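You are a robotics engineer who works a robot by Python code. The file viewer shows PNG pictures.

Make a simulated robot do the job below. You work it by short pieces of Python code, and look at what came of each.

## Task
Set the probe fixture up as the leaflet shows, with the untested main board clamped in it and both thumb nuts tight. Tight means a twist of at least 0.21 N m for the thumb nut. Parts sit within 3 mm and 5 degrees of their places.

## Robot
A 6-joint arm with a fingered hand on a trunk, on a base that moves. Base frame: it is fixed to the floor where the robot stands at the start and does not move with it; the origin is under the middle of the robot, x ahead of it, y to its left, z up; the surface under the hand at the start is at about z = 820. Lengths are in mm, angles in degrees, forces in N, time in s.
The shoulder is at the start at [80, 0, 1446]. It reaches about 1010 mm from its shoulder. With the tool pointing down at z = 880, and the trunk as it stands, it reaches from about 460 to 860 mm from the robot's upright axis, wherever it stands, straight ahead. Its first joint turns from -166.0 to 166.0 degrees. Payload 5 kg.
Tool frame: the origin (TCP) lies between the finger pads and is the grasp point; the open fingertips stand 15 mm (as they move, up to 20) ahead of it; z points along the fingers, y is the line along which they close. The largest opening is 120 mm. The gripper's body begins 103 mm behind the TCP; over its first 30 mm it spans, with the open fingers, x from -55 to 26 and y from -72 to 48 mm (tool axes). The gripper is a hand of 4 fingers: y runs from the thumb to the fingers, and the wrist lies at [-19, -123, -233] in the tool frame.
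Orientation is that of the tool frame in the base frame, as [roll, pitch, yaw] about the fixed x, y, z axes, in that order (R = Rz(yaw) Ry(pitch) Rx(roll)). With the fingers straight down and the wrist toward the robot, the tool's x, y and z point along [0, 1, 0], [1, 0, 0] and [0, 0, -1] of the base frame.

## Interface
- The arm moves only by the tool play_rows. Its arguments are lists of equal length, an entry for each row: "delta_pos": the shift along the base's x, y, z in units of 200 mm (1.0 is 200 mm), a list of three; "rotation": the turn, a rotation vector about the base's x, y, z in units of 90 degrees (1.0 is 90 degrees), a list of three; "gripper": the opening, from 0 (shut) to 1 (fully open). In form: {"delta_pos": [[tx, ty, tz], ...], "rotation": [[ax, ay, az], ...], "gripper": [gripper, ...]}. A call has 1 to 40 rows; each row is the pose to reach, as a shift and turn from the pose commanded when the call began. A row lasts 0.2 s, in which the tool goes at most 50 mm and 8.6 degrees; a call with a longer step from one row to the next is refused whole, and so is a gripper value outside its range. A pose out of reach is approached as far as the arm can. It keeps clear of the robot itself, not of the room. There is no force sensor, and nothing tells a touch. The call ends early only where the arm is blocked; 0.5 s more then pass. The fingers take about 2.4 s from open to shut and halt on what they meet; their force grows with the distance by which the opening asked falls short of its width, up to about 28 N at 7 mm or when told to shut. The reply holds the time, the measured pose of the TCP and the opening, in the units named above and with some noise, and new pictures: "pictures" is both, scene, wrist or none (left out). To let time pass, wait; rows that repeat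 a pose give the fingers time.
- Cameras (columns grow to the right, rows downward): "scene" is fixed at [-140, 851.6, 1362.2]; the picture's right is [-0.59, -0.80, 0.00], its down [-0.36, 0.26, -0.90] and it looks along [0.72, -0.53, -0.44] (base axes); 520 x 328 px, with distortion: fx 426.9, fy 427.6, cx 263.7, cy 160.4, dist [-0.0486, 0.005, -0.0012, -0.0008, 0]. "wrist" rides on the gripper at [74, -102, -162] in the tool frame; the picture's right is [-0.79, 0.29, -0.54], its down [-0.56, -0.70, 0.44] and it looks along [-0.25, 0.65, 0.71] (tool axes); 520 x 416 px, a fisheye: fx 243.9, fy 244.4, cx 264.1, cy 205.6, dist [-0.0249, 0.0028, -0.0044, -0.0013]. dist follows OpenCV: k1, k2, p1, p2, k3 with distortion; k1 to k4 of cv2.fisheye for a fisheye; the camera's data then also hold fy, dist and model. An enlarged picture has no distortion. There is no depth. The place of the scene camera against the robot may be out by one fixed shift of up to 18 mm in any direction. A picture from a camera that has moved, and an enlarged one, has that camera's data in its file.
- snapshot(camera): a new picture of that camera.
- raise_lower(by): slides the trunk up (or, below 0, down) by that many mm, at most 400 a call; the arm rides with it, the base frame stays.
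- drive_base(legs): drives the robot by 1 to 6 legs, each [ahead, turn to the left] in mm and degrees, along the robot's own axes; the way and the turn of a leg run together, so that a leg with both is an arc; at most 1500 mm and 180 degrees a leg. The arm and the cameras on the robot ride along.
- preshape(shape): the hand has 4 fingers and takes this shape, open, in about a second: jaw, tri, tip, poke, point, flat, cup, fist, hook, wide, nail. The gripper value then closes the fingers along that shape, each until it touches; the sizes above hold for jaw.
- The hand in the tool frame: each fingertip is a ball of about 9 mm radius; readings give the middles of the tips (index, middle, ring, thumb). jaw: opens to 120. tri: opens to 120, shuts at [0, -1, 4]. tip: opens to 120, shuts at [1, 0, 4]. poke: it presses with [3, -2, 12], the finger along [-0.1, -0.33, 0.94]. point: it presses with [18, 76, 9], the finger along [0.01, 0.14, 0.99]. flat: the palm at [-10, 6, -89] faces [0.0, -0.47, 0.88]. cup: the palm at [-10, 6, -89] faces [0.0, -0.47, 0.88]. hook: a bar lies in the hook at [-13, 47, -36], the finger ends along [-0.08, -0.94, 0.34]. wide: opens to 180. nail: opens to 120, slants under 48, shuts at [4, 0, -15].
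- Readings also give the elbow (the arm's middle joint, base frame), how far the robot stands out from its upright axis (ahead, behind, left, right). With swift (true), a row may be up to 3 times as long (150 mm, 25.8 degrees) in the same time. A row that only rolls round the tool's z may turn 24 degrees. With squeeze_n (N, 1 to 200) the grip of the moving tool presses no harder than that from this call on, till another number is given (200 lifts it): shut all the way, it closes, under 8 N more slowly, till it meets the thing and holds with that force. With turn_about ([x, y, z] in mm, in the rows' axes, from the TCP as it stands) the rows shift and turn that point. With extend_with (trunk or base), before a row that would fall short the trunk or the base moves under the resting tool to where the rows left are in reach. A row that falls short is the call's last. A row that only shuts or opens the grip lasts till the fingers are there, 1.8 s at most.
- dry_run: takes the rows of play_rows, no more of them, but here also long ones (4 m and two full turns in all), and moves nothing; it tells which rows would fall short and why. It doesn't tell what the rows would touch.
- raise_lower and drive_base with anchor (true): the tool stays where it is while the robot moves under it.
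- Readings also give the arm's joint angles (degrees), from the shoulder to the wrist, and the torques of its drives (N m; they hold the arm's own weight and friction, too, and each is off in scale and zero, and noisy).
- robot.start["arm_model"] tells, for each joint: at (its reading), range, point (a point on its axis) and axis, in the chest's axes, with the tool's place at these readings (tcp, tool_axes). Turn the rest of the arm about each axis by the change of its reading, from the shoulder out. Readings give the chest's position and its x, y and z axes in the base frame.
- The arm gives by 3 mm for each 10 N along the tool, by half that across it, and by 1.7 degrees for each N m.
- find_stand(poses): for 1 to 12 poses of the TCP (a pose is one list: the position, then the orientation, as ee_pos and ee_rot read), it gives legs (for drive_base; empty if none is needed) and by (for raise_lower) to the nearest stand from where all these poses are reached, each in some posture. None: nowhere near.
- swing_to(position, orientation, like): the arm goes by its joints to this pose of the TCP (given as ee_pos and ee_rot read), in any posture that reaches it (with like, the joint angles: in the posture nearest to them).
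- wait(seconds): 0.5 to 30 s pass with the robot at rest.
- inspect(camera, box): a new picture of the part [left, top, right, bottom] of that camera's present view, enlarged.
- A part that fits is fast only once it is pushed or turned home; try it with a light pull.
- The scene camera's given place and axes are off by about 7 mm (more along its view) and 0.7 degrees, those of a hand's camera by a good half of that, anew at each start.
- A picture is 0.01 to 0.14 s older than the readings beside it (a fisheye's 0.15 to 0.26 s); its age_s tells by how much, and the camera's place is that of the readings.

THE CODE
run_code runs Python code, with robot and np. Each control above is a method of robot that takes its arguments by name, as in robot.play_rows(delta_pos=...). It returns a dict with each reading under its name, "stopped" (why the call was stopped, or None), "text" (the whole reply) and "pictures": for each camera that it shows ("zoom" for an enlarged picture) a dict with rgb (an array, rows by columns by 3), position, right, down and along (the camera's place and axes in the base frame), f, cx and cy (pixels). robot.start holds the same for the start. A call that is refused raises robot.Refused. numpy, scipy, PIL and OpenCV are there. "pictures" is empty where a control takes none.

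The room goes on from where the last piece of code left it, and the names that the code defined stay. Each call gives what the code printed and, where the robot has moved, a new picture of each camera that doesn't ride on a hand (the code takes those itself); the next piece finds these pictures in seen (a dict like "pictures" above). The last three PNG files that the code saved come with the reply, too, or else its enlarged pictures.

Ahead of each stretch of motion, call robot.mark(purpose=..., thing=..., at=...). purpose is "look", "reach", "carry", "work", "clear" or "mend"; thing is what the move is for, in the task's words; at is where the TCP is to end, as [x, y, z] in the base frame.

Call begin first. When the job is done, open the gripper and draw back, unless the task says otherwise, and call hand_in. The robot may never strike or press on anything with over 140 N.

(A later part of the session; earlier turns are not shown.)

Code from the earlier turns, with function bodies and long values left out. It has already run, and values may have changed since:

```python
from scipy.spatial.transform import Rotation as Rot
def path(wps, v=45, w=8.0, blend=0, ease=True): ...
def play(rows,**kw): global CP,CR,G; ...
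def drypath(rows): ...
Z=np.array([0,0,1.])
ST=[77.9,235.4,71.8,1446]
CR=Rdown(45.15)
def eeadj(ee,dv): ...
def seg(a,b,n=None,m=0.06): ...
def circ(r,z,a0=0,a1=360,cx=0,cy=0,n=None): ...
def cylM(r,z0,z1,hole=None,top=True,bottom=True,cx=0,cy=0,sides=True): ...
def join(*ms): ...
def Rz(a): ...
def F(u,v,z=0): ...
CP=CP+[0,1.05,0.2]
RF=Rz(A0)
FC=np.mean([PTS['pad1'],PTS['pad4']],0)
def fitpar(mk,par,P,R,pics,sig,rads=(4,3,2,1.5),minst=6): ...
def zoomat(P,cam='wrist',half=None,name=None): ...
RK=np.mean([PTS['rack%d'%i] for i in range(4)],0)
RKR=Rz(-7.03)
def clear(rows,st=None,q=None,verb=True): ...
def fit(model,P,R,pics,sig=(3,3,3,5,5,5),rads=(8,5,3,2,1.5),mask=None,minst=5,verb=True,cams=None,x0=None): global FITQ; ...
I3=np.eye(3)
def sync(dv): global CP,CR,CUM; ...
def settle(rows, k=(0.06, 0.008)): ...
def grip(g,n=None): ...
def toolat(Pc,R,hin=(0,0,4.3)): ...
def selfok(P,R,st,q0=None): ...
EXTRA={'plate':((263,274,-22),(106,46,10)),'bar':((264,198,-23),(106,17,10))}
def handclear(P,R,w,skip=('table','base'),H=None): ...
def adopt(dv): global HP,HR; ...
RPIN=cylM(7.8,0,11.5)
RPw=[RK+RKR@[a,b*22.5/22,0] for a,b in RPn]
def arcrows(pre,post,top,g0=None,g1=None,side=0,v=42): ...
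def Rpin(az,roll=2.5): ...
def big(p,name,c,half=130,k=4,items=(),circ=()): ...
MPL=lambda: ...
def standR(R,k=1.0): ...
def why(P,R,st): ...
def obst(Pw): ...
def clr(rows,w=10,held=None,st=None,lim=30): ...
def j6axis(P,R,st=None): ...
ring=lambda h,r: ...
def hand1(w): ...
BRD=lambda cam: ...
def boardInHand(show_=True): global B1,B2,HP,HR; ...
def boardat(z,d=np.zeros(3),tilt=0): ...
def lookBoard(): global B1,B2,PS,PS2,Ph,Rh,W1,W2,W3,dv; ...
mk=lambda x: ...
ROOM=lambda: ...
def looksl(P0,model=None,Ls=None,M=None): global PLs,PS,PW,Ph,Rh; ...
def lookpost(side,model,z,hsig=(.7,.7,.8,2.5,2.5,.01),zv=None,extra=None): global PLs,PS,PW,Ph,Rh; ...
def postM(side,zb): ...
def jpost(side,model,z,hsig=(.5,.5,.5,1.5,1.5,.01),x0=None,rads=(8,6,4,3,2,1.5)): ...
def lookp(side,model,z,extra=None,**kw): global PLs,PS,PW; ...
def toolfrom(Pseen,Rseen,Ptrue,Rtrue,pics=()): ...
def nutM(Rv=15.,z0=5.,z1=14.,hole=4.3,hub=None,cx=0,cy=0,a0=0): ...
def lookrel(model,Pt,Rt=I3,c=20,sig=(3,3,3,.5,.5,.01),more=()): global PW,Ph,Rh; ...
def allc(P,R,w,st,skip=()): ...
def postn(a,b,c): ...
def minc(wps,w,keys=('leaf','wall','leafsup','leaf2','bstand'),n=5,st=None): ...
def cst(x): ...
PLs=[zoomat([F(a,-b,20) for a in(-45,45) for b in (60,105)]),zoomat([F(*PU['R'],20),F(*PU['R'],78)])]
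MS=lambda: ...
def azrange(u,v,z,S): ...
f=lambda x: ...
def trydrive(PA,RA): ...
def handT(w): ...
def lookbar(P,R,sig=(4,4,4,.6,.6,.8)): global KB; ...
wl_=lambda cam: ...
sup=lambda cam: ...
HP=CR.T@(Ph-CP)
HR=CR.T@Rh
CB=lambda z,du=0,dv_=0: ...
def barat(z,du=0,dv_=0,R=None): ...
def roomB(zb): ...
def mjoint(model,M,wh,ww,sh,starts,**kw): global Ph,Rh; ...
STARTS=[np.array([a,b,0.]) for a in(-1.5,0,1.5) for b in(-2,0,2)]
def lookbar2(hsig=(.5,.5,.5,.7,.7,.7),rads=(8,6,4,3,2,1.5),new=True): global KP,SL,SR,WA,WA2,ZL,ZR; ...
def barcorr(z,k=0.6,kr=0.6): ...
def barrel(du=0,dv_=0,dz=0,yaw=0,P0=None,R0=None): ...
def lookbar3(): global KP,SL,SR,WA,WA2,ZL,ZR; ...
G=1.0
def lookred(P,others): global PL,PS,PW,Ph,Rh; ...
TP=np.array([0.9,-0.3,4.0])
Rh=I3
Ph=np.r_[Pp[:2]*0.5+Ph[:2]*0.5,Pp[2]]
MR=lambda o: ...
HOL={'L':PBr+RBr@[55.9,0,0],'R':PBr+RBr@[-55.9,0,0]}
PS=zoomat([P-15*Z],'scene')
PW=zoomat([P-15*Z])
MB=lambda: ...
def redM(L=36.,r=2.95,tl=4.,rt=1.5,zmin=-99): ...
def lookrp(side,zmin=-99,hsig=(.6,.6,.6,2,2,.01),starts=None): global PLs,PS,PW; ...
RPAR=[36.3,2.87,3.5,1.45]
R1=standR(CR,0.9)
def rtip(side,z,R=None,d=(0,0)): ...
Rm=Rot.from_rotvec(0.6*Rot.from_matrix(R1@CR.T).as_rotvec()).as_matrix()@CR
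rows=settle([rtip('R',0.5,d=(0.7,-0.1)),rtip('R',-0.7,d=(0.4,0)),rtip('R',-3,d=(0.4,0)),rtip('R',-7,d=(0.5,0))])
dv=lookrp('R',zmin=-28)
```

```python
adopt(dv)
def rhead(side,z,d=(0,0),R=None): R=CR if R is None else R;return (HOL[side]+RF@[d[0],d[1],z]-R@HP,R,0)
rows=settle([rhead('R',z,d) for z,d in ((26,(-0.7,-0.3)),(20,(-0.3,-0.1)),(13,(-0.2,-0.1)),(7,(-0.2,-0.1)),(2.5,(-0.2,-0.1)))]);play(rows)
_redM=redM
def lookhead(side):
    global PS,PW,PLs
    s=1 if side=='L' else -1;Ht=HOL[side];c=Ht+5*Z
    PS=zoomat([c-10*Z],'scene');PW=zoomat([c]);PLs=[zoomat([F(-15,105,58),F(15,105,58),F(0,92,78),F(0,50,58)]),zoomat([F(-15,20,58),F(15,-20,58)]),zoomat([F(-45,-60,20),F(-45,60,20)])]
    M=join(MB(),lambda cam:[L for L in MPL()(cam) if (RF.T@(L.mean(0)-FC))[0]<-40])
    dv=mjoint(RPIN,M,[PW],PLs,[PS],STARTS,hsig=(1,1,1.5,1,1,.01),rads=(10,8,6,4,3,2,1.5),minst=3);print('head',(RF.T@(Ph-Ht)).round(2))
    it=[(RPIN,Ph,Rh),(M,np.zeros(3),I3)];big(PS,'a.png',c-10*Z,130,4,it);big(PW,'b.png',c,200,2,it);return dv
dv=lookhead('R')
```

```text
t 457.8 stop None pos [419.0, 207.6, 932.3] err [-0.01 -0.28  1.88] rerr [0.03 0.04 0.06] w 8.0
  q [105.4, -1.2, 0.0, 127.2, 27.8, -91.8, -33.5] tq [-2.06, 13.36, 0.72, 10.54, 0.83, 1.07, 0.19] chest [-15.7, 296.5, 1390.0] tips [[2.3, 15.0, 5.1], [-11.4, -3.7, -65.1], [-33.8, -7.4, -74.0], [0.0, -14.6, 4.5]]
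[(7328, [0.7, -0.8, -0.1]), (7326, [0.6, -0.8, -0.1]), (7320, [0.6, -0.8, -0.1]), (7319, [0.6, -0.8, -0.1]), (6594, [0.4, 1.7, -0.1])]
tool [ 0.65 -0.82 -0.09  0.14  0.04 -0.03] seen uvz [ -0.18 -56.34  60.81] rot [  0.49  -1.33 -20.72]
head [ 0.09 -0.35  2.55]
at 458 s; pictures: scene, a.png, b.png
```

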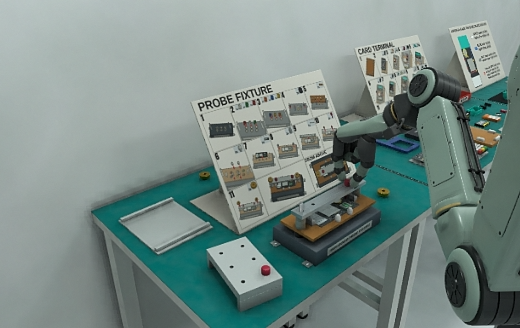

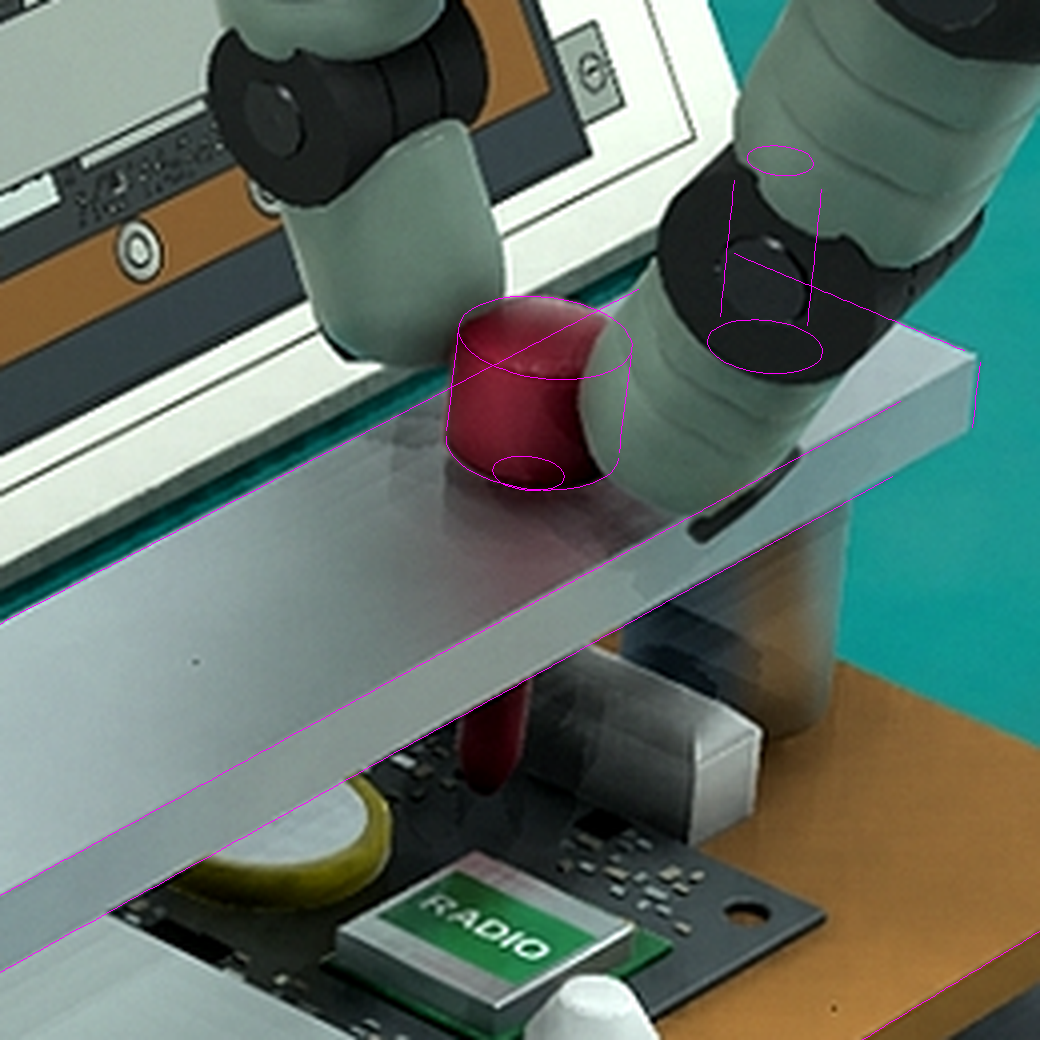

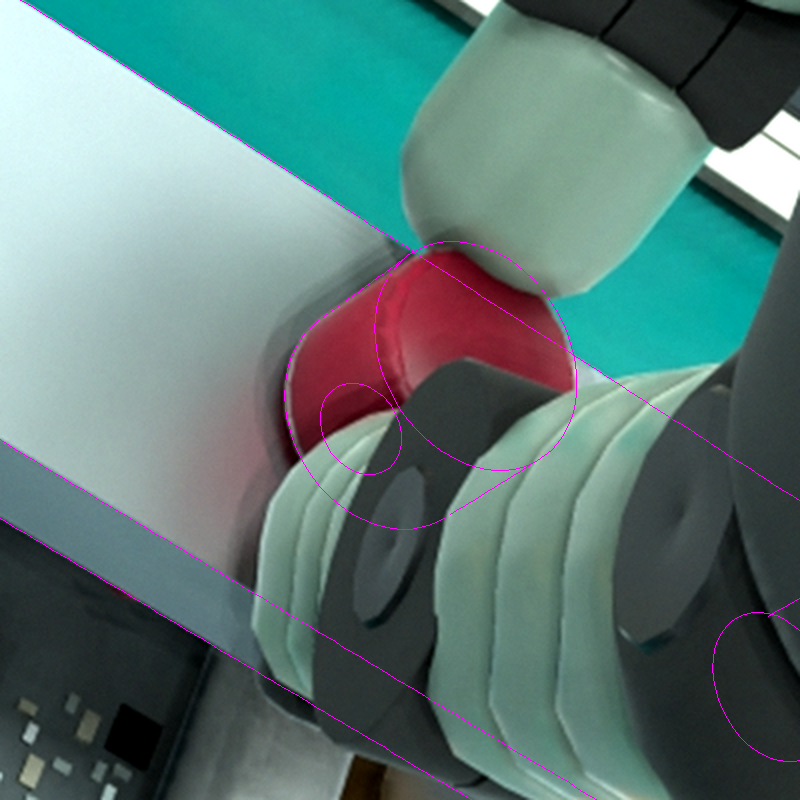

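```python
adopt(dv)
play([(CP-2*Z,CR,0),(CP-3.1*Z,CR,0)])
robot.mark(purpose='clear',thing='first red push pin',at=[float(x) for x in CP+40*Z]);grip(30/120)
Ht=HOL['R'];PS=zoomat([Ht-8*Z],'scene');Ph,Rh=fit(RPIN,Ht,I3,[PS],sig=(.2,.2,2,1,1,.01),minst=3);print(RF.T@(Ph-Ht));big(PS,'a.png',Ht-8*Z,130,4,[(RPIN,Ph,Rh)])
EXTRA['redR']=((-0.3,-56,64),(7,7,6))
for az in (25,30,35,45):
    R=Rpin(az,2.0);P=toolat(RPw[1]+11*Z,R,TP);print(az,why(P,R,ST),'|',why(P+60*Z,R,ST),selfok(P,R,ST))
```

```text
t 458.4 stop None pos [418.1, 207.8, 929.1] err [-1.56  0.74  1.87] rerr [-0.11 -0.    0.09] w 8.0
  q [105.3, -1.5, 0.0, 127.0, 27.7, -91.3, -33.7] tq [-1.85, 12.8, 0.86, 9.62, 0.8, 1.01, 0.1] chest [-15.7, 296.5, 1390.0] tips [[2.3, 15.0, 5.1], [-11.4, -3.7, -65.1], [-33.8, -7.4, -74.0], [0.0, -14.6, 4.5]]
t 460.1 stop None pos [418.2, 207.7, 928.7] err [-1.46  0.64  1.47] rerr [-0.11 -0.    0.09] w 29.2
  q [105.3, -1.5, 0.0, 127.0, 27.7, -91.3, -33.8] tq [-1.86, 12.96, 0.72, 10.21, 0.95, 1.04, 0.14] chest [-15.6, 296.4, 1390.0] tips [[1.1, 24.3, 5.5], [-11.5, -5.1, -57.7], [-32.8, -7.8, -66.0], [0.0, -25.0, 4.1]]
fit d [-0.04 -0.04  0.31  0.16 -0.09 -0.  ] sd [0.16 0.17 0.19 0.83 0.8  0.01] n [111] inl 0.96
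[-0.04 -0.03  0.31]
25 table 98@0 q[ 61 -17 134  15 -80 -21] | table 93@0 q[ 61 -13 141  14 -92 -18] ok [ 61. -18.   0. 134.  15. -80. -21.]
30 table 97@0 q[ 63 -16 133  19 -82 -27] | table 92@0 q[ 63 -12 140  19 -93 -23] ok [ 63. -16.   0. 133.  19. -82. -27.]
35 table 95@0 q[ 65 -15 132  23 -84 -33] | table 91@0 q[ 65 -11 139  23 -95 -28] ok [ 65. -15.   0. 132.  23. -84. -33.]
45 table 92@0 q[ 68 -13 130  29 -90 -43] | table 90@0 q[  68   -8  137   30 -100  -38] ok [ 68. -13.   0. 130.  29. -90. -43.]
at 460 s; pictures: scene, a.png
```

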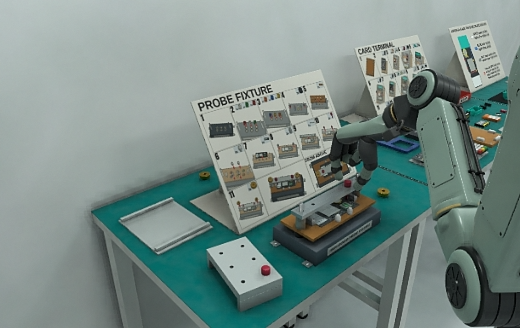

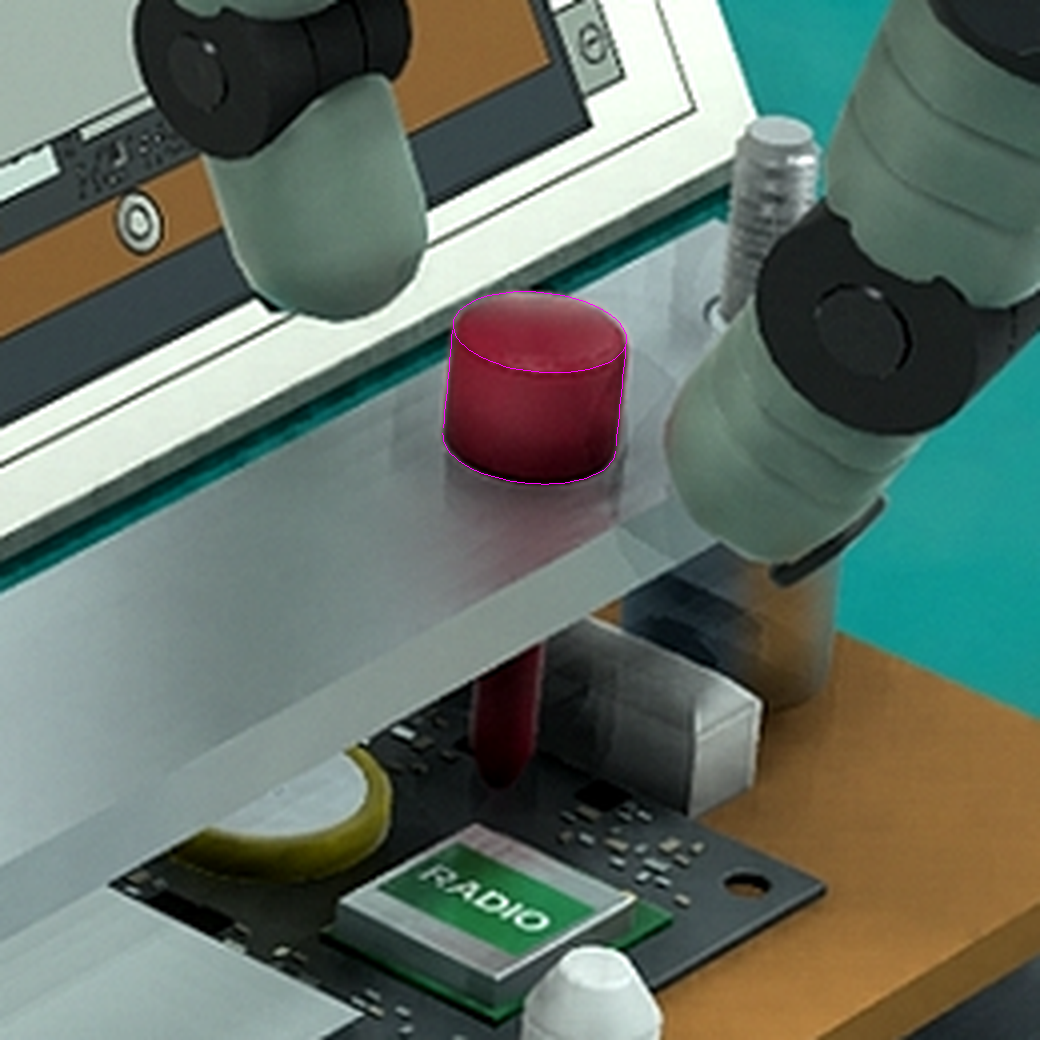

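```python
Rb=Rpin(35,2.0);Pgb=toolat(RPw[1]+10.6*Z,Rb,TP)
rows=arcrows([(CP+25*Z,CR,G,20)],[(Pgb+30*Z,Rb,28/120,30),(Pgb+3.5*Z,Rb,26/120,12)],FC[2]+128,g1=28/120,side=0)
clr(rows,w=26);t=drypath(rows+[(Pgb,Rb,G)]);print(len(rows),t,[tuple((RF.T@(r_[0]-FC)).round().astype(int).tolist()) for r_ in rows])
assert 'every row' in t
robot.mark(purpose='reach',thing='second red push pin',at=[float(x) for x in Pgb])
play(rows);dv=lookred(RPw[1],[])
```

```text
{'postR': (27.9, 0, 0), 'rack': (3.3, 14, 15), 'pin5': (3.3, 12, 15), 'slvR': (26.3, 0, 15), 'barF': (6.0, 0, 15), 'redR': (7.7, 0, 0)}
15 every row is in reach [(-2, -58, 81), (-2, -52, 103), (-7, -20, 121), (-13, 19, 128), (-18, 59, 129), (-24, 98, 126), (-29, 137, 119), (-35, 174, 106), (-39, 207, 84), (-42, 223, 56), (-42, 225, 42), (-42, 225, 30), (-42, 225, 25), (-42, 225, 25), (-42, 225, 25)]
t 463.3 stop None pos [349.6, 486.2, 880.9] err [-1.3   1.96  1.21] rerr [ 0.13 -0.15 -0.14] w 25.3
  q [64.7, -15.4, 0.0, 132.8, 22.5, -84.8, -32.5] tq [-1.72, 6.63, 0.66, 10.97, 0.86, 1.0, 0.17] chest [-15.6, 296.5, 1390.0] tips [[1.3, 21.9, 5.3], [-11.7, -3.7, -55.8], [-32.8, -7.8, -66.0], [0.4, -23.1, 3.7]]
tool true-cmd [-1.8   2.4   2.59 -0.29  0.02 -0.12] sd [0.32 0.1  0.51 0.2  0.32 0.16] n [189, 124] inl 0.89
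fit d [-0.14  0.01 -0.02  0.    0.    0.  ] sd [0.12 0.06 0.13 0.01 0.01 0.01] n [82, 127] inl 0.90
uvz [-42.61 225.77   6.77] [-0.14  0.01 -0.02] pinch pt in tool [-1.96 -0.83 11.8 ]
at 463 s; pictures: scene, a.png, b.png, c.png
```

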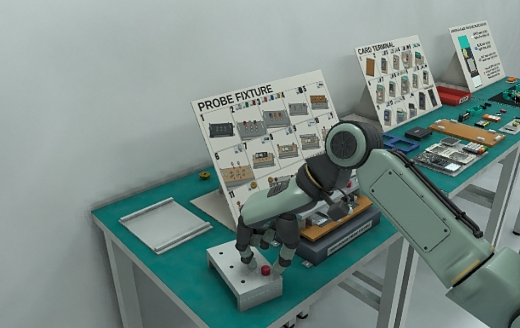

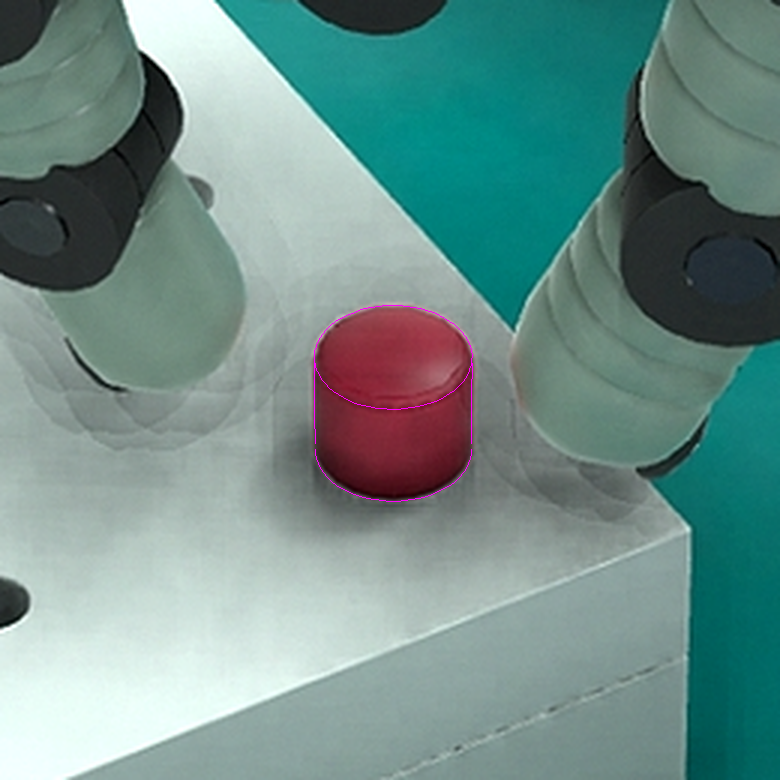

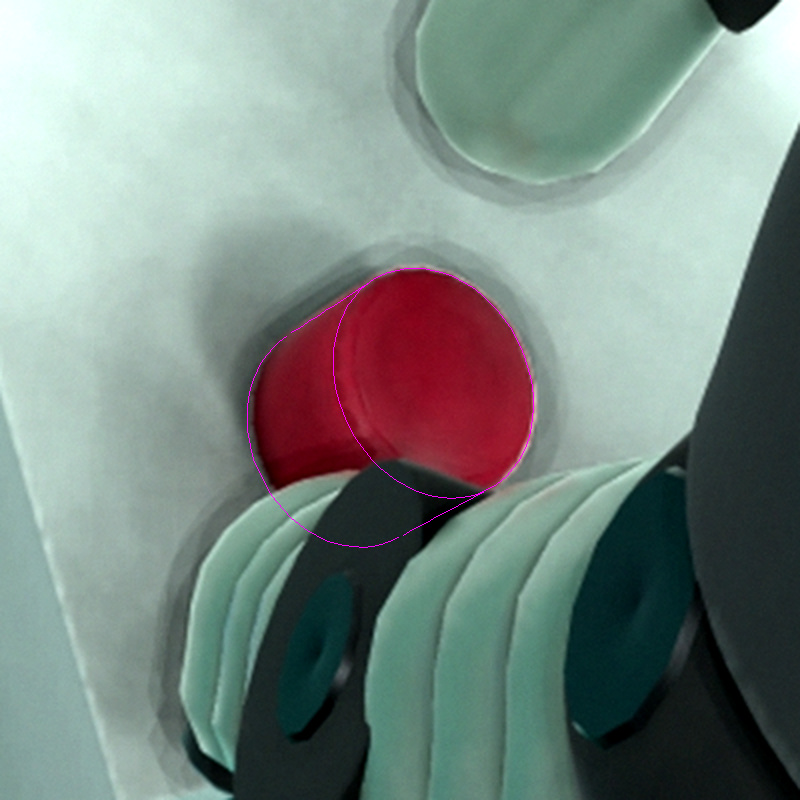

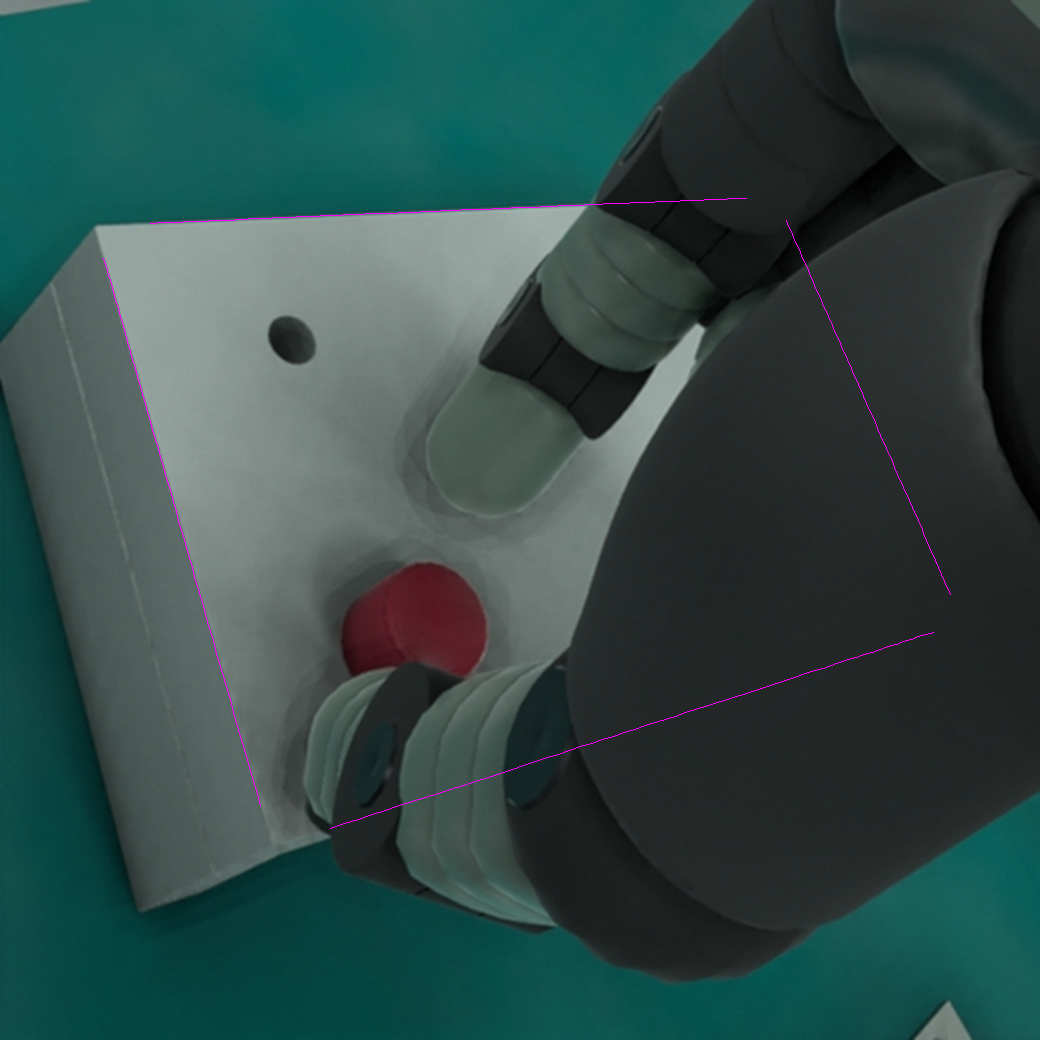

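```python
sync(dv);Pp=np.r_[Ph[:2],RPw[1][2]];TP2=np.array([0.9,-0.2,4.4]);Pg=toolat(Pp+10.9*Z,CR,TP2);Pg[:2]=CP[:2]+0.85*(Pg[:2]-CP[:2])
play(settle([(Pg+2.8*Z,CR,24/120),(Pg,CR,21/120)]))
dv=lookred(Pp,[])
```

```text
t 464.2 stop None pos [350.2, 484.6, 875.5] err [-0.24  0.04 -1.39] rerr [ 0.42 -0.17 -0.02] w 20.5
  q [65.1, -15.5, 0.0, 132.0, 22.7, -84.1, -33.2] tq [-1.35, 6.55, 0.65, 9.44, 0.69, 0.69, 0.04] chest [-15.8, 296.6, 1390.1] tips [[0.7, 19.5, 4.6], [-12.4, -5.3, -54.8], [-33.1, -7.6, -65.1], [0.3, -20.9, 2.9]]
tool true-cmd [-0.38 -0.31  0.72  0.05 -0.04 -0.06] sd [0.26 0.08 0.38 0.18 0.32 0.15] n [197, 120] inl 0.92
fit d [ 0.02  0.01  0.01  0.    0.   -0.  ] sd [0.12 0.07 0.14 0.01 0.01 0.01] n [83, 125] inl 0.89
uvz [-42.59 225.78   6.79] [0.02 0.01 0.01] pinch pt in tool [0.46 0.16 7.13]
at 464 s; pictures: scene, a.png, b.png, c.png
```

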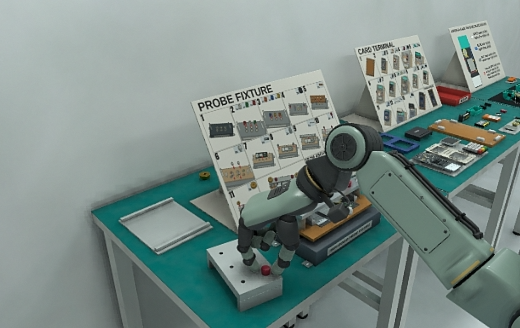

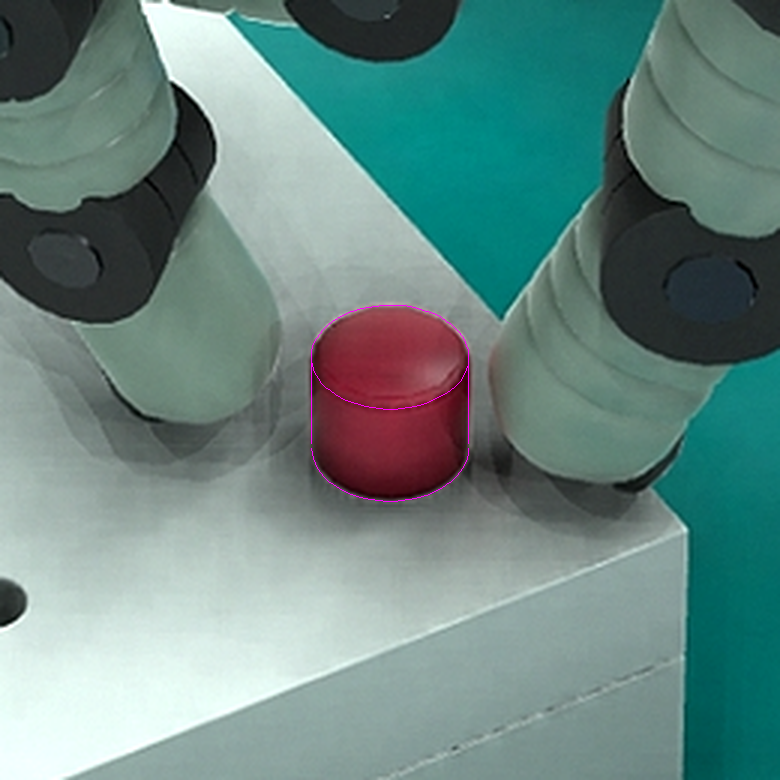

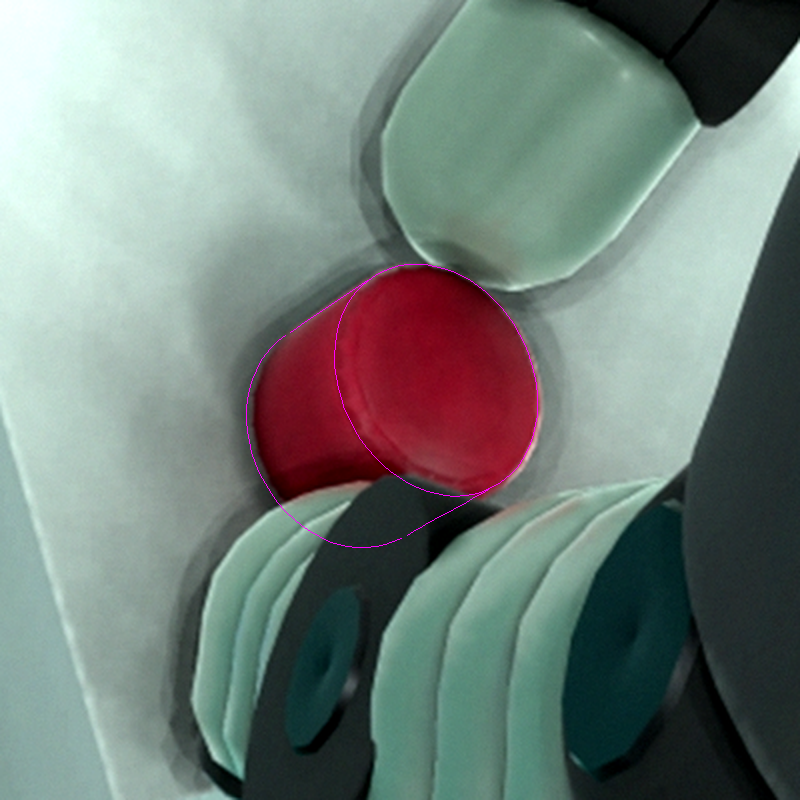

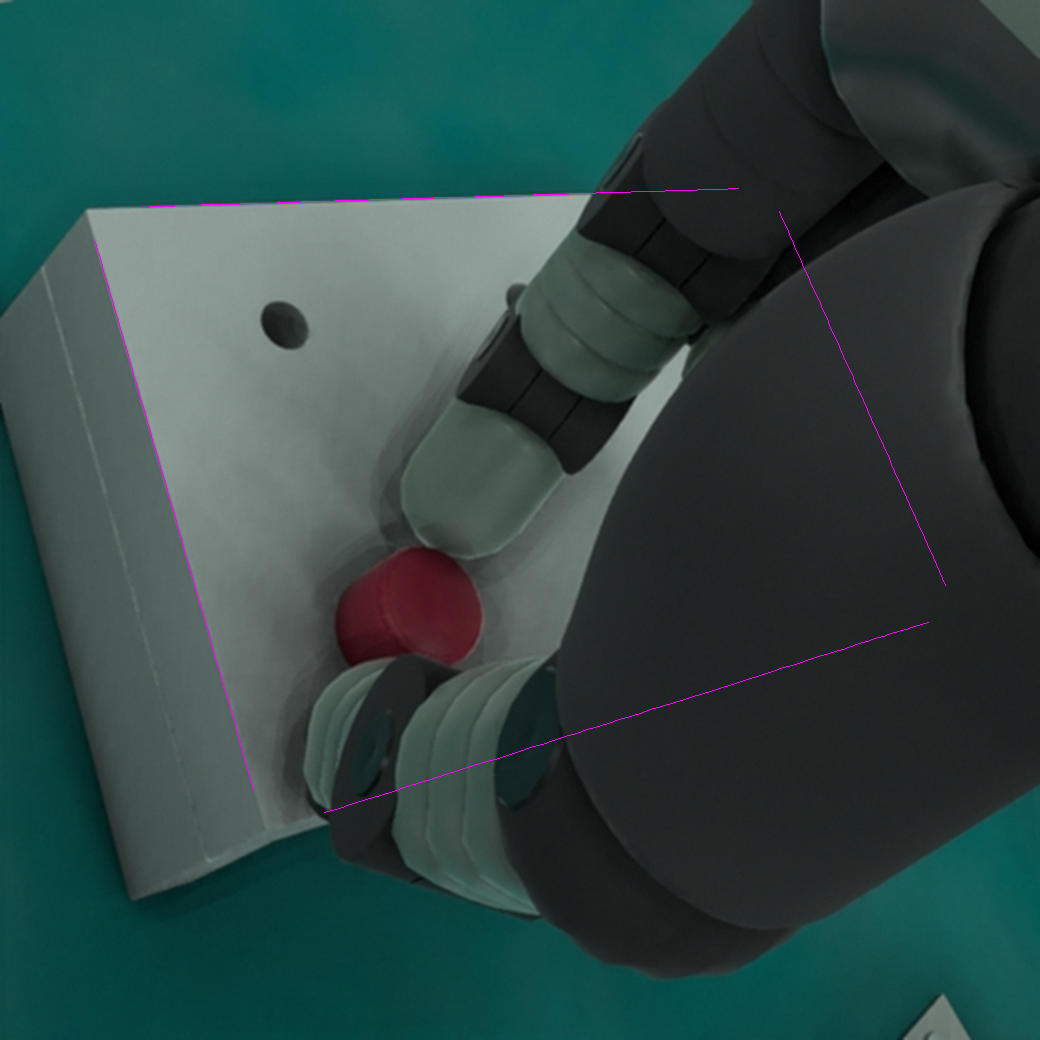

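```python
r=grip(0,4);Rh=I3;Ph=Pp.copy();adopt(dv);print(HP)
robot.mark(purpose='carry',thing='second red push pin',at=[float(x) for x in F(0,56,75)])
play(settle([(CP+z*Z,CR,0) for z in(2,6,11,15)]))
RPS=join(RPIN,cylM(2.87,-12,-1,top=False,bottom=False))
P=CP+CR@HP;PS=zoomat([P],'scene');PW=zoomat([P]);PL=zoomat([RK+RKR@[a,b,0] for a in(-70,70) for b in(-42,42)])
dv=mjoint(RPS,MR([]),[PW],[PL],[PS],[np.array([0,0,z]) for z in(-2,0,2)],hsig=(1,1,1,3,3,.01),rads=(10,8,6,4,3,2,1.5),minst=3);Pe,Re=eeadj((CP,CR),dv);print('in hand',Re.T@(Ph-Pe))
big(PS,'a.png',P,130,3,[(RPS,Ph,Rh)]);big(PW,'b.png',P,200,2,[(RPS,Ph,Rh)])
```

```text
t 465.5 stop None pos [349.8, 484.2, 875.9] err [-0.64 -0.36 -0.99] rerr [ 0.29 -0.02 -0.02] w 8.8
  q [65.1, -15.4, 0.0, 132.1, 22.7, -84.3, -33.1] tq [-1.74, 6.12, 0.75, 9.62, 0.64, 0.95, 0.1] chest [-16.1, 296.3, 1390.0] tips [[1.3, 12.8, 4.9], [-11.8, -3.9, -61.0], [-33.0, -7.9, -71.8], [-0.1, -18.1, 3.8]]
[ 0.49 -0.15 16.03]
t 466.9 stop None pos [350.5, 485.3, 891.5] err [ 0.44  1.05 -1.11] rerr [ 0.37 -0.14 -0.06] w 8.4
  q [65.2, -14.7, 0.0, 134.0, 22.7, -86.7, -32.2] tq [-1.67, 7.69, 0.79, 10.16, 0.92, 0.99, 0.1] chest [-15.7, 296.5, 1390.0] tips [[1.3, 12.8, 4.9], [-11.3, -2.8, -64.6], [-32.9, -6.9, -72.3], [0.5, -17.4, 4.5]]
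[(1485, [-0.4, -0.2, -0.8]), (1485, [-0.4, -0.2, -0.8]), (1485, [-0.4, -0.2, -0.8])]
tool [-0.38 -0.24 -0.76  0.11 -0.07 -0.  ] seen uvz [-43.15 225.01  21.04] rot [ 1.79 -2.42 -5.84]
in hand [ 0.1  -0.63 16.  ]
at 467 s; pictures: scene, a.png, b.png
```

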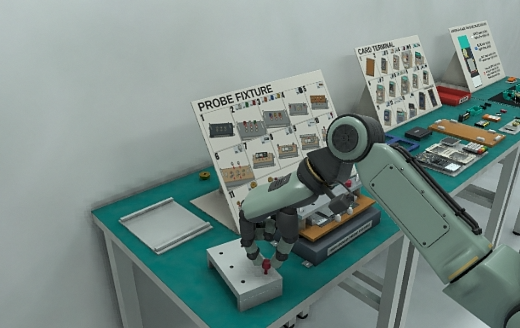

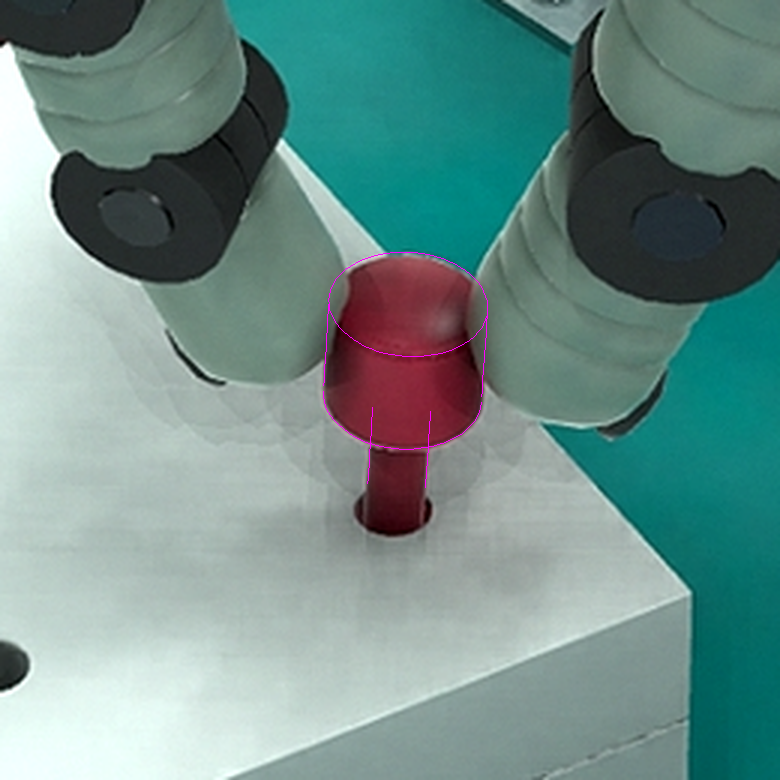

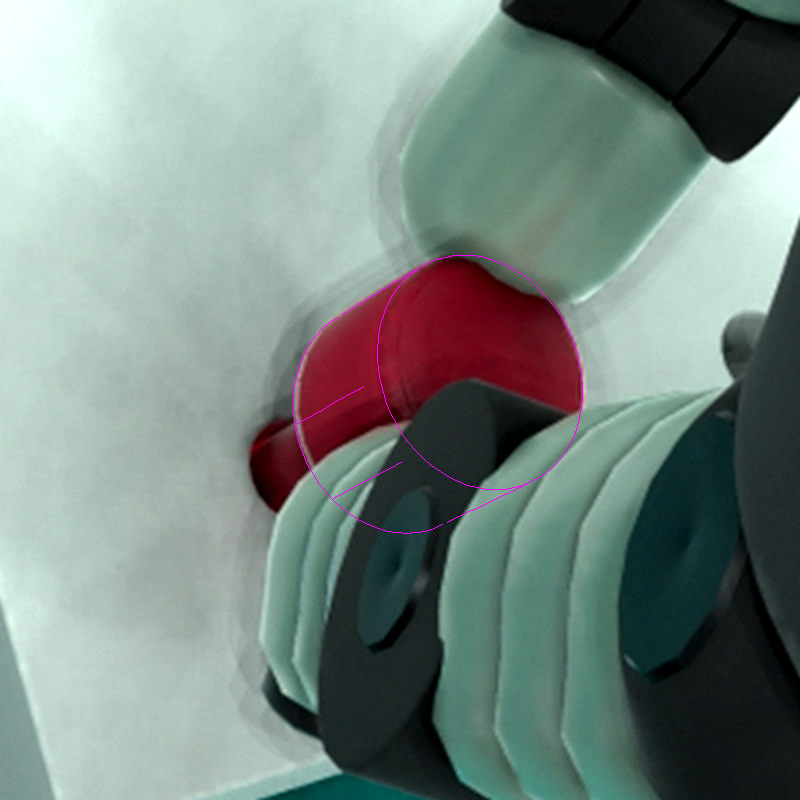

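```python
adopt(dv);EXTRA.pop('pin5')
Hr=np.array([np.r_[HP+HR@[0,0,h],r_] for h,r_ in ((5,9),(-10,3),(-22,3),(-35,3))])
Rr=Rz(-28)@standR(CR,0.5);Ht=HOL['L']
pre=[(CP+RF@[-0.2,-0.1,13],CR,0,11),(CP+RF@[-0.5,-0.2,44],CR,0,14)]
e=rtip('L',6,Rr)
rows=arcrows(pre,[(e[0]+16*Z,Rr,0,22),e+(10,)],FC[2]+156,side=-25,v=34)
clr(rows,w=14,held=Hr,lim=25);t=drypath(rows+[(Ht-Rr@HP,Rr,0)]);print(len(rows),t,[tuple((RF.T@(r_[0]+r_[1]@HP-FC)).round().astype(int).tolist()) for r_ in rows])
print({k:v for k,v in handclear(Ht-Rr@HP,Rr,30).items() if v<25})
```

```text
{'rack': (18.4, 0, 15), 'H:postL': (23.5, 9, 3), 'H:rack': (-21.0, 0, 3), 'H:table': (19.1, 0, 3), 'H:barF': (4.3, 14, 3)}
15 would fall short: row 7, 8 (row 7: joint 3 at its end (1 is at the shoulder); short by 22.0 mm and 4.0 degrees; another posture of the arm reaches the last pose; with extend_with the robot looks for a place from which the rows are in reach) [(-43, 225, 26), (-43, 225, 38), (-44, 225, 52), (-45, 224, 68), (-49, 213, 97), (-50, 190, 121), (-45, 160, 135), (-38, 129, 141), (-27, 97, 140), (-13, 69, 131), (-2, 56, 116), (-1, 56, 105), (-1, 56, 101), (-1, 56, 101), (-1, 56, 101)]
{'barF': 4.5}
at 467 s; pictures: scene
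```

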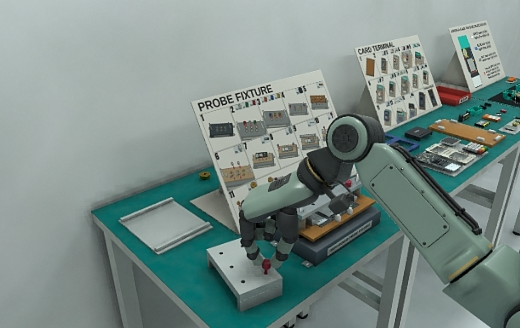

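```python
pre=[(CP+RF@[-0.2,-0.1,13],CR,0,11),(CP+RF@[-0.5,-0.2,44],CR,0,14)]
Rm=Rz(-12)@CR
rows=settle(path(pre+[(F(-10,195,105)-Rm@HP,Rm,0,34),(F(30,120,132)-Rz(-22)@CR@HP,Rz(-22)@CR,0,38),(F(20,68,130)-Rr@HP,Rr,0,34),(e[0]+14*Z,Rr,0,20),e+(10,)],blend=0.6))
clr(rows,w=14,held=Hr,lim=25);b,qs,_=clear(rows);t=drypath(rows+[(Ht-Rr@HP,Rr,0)]);print(qs[:,3].max(),len(rows),t,[tuple((RF.T@(r_[0]+r_[1]@HP-FC)).round().astype(int).tolist()) for r_ in rows])
assert 'every row' in t
play(rows);dv=lookrp('L',hsig=(1,1,1,3,3,.01))
```

```text
{'rack': (18.4, 0, 15), 'H:postL': (21.8, 9, 3), 'H:rack': (-21.0, 0, 3), 'H:table': (19.1, 0, 3), 'H:barF': (4.3, 14, 3)}
clear {'rack': (21.2, 0, 15)} ikerr 0.0 qend [  87.   -1.    0.  138.   19. -103.  -22.] J6 min -107.0
141.36841098797836 15 every row is in reach [(-43, 225, 26), (-43, 225, 38), (-44, 225, 52), (-40, 221, 68), (-23, 207, 89), (-5, 185, 108), (12, 154, 120), (26, 122, 129), (24, 89, 131), (14, 66, 126), (2, 58, 116), (-1, 56, 105), (-1, 56, 101), (-1, 56, 101), (-1, 56, 101)]
t 470.0 stop None pos [410.7, 319.9, 969.1] err [ 1.46 -0.03 -2.23] rerr [0.27 0.25 0.44] w 8.7
  q [87.5, -0.7, 0.0, 137.1, 19.6, -102.8, -22.0] tq [-1.95, 12.11, 0.75, 9.67, 0.52, 1.04, 0.19] chest [-15.6, 296.4, 1390.0] tips [[1.3, 12.8, 4.9], [-11.3, -2.8, -64.6], [-32.8, -6.1, -73.8], [1.3, -16.2, 3.5]]
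[(9852, [2.1, 0.0, -2.3]), (9840, [2.1, 0.0, -2.3]), (8932, [2.2, -0.1, -5.4]), (8921, [2.2, -0.2, -5.4]), (8257, [2.4, -2.0, -2.5])]
tool [ 2.1   0.03 -2.29  0.65  0.31  0.42] seen uvz [ 0.52 56.45 99.3 ] rot [  0.57  -1.26 -33.42]
tip [1.44 0.75 4.77] head [ 0.58  0.64 41.06] axis [-1.4 -0.2] in hand [ 0.9  -1.03 14.95]
at 470 s; pictures: scene, a.png, b.png
```

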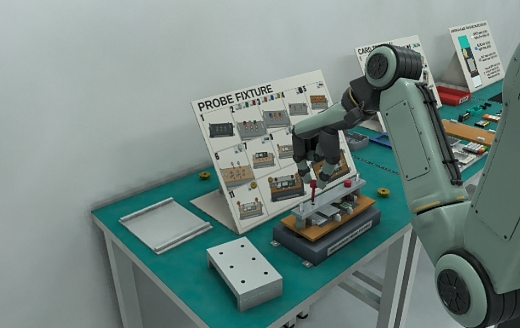

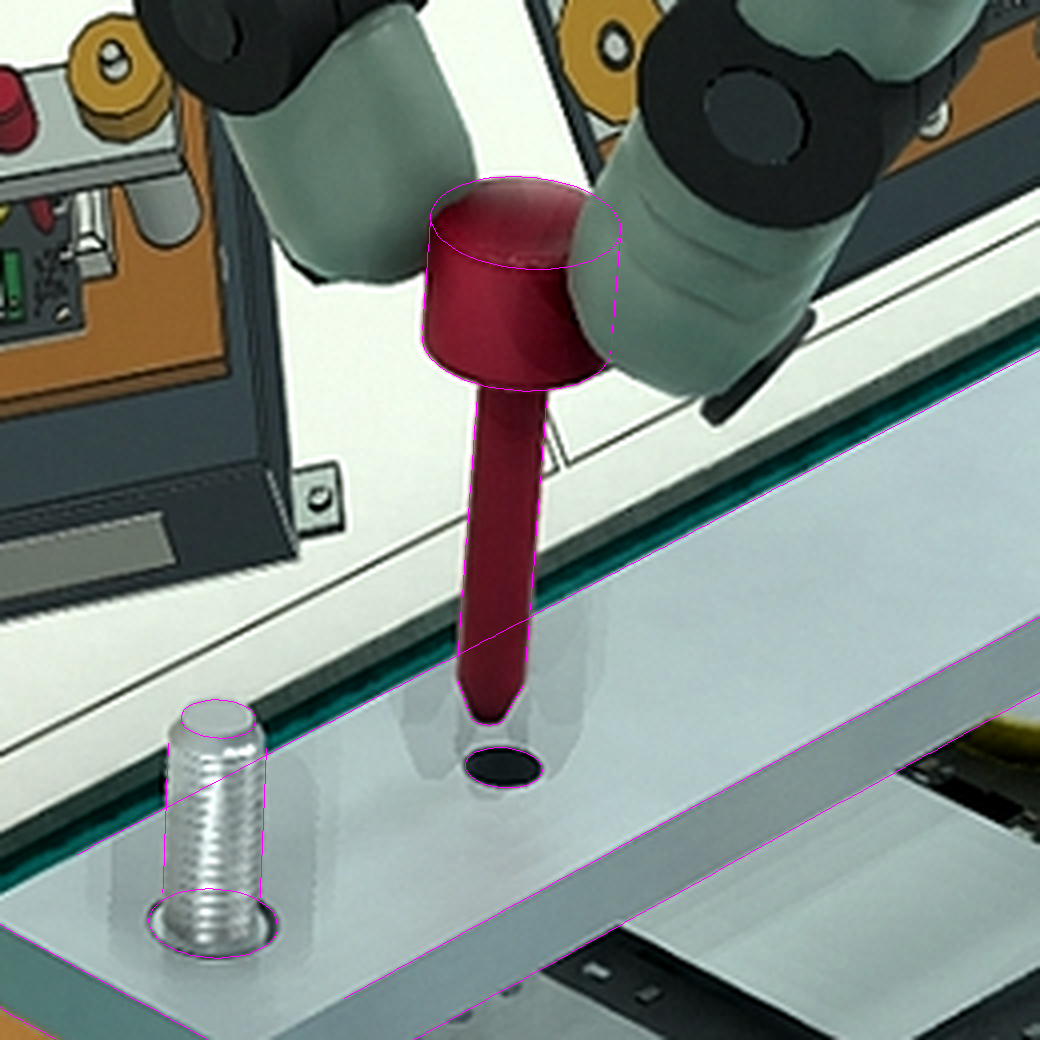

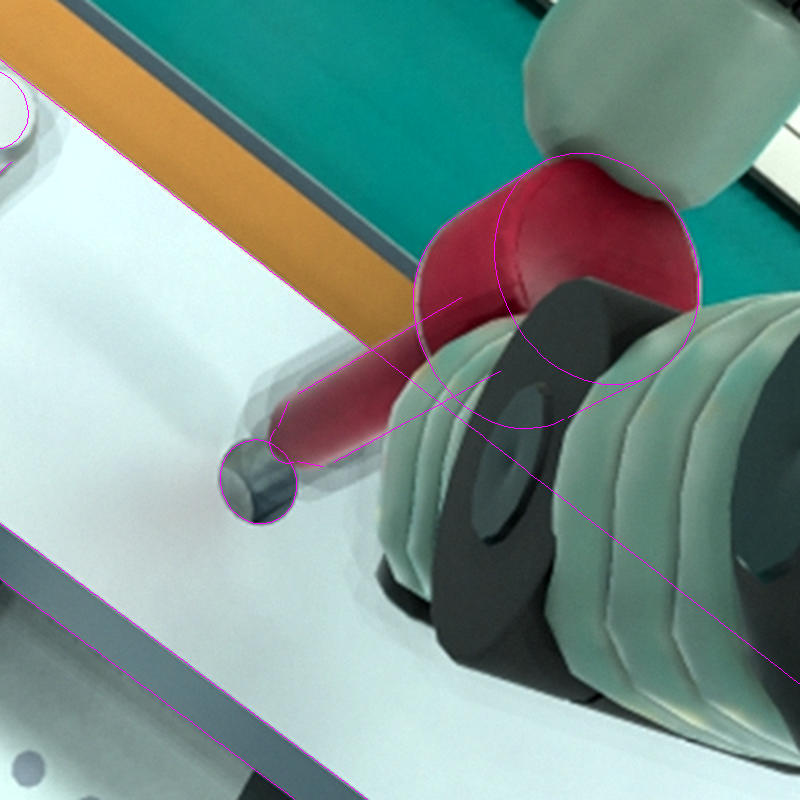

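```python
adopt(dv)
play(settle([rtip('L',2.8,d=(0.6,0.3)),rtip('L',0.8,d=(0.4,0.2))]))
dv=lookrp('L')
```

```text
t 471.2 stop None pos [409.7, 319.5, 964.9] err [-0.67  0.19 -0.17] rerr [-0.38 -0.07  0.02] w 8.8
  q [87.9, -1.2, 0.0, 136.8, 19.7, -102.1, -22.5] tq [-1.89, 12.27, 0.8, 9.51, 0.63, 1.03, 0.14] chest [-15.6, 296.5, 1390.0] tips [[1.3, 12.8, 4.9], [-11.3, -2.8, -64.6], [-32.8, -6.1, -73.8], [1.3, -16.2, 3.5]]
[(9737, [0.4, -1.4, -0.1]), (9715, [0.4, -1.4, -0.1]), (9684, [0.4, -1.3, -0.1]), (9663, [0.4, -1.3, -0.1]), (8986, [0.7, -1.8, -3.3])]
tool [ 0.39 -1.4  -0.1   0.21 -0.02  0.06] seen uvz [ 0.12 54.41 94.95] rot [  0.8   -1.   -33.37]
tip [ 0.93 -1.1   0.41] head [ 0.18 -1.4  36.7 ] axis [-1.2 -0.5] in hand [ 0.74 -0.67 15.24]
at 471 s; pictures: scene, a.png, b.png
```

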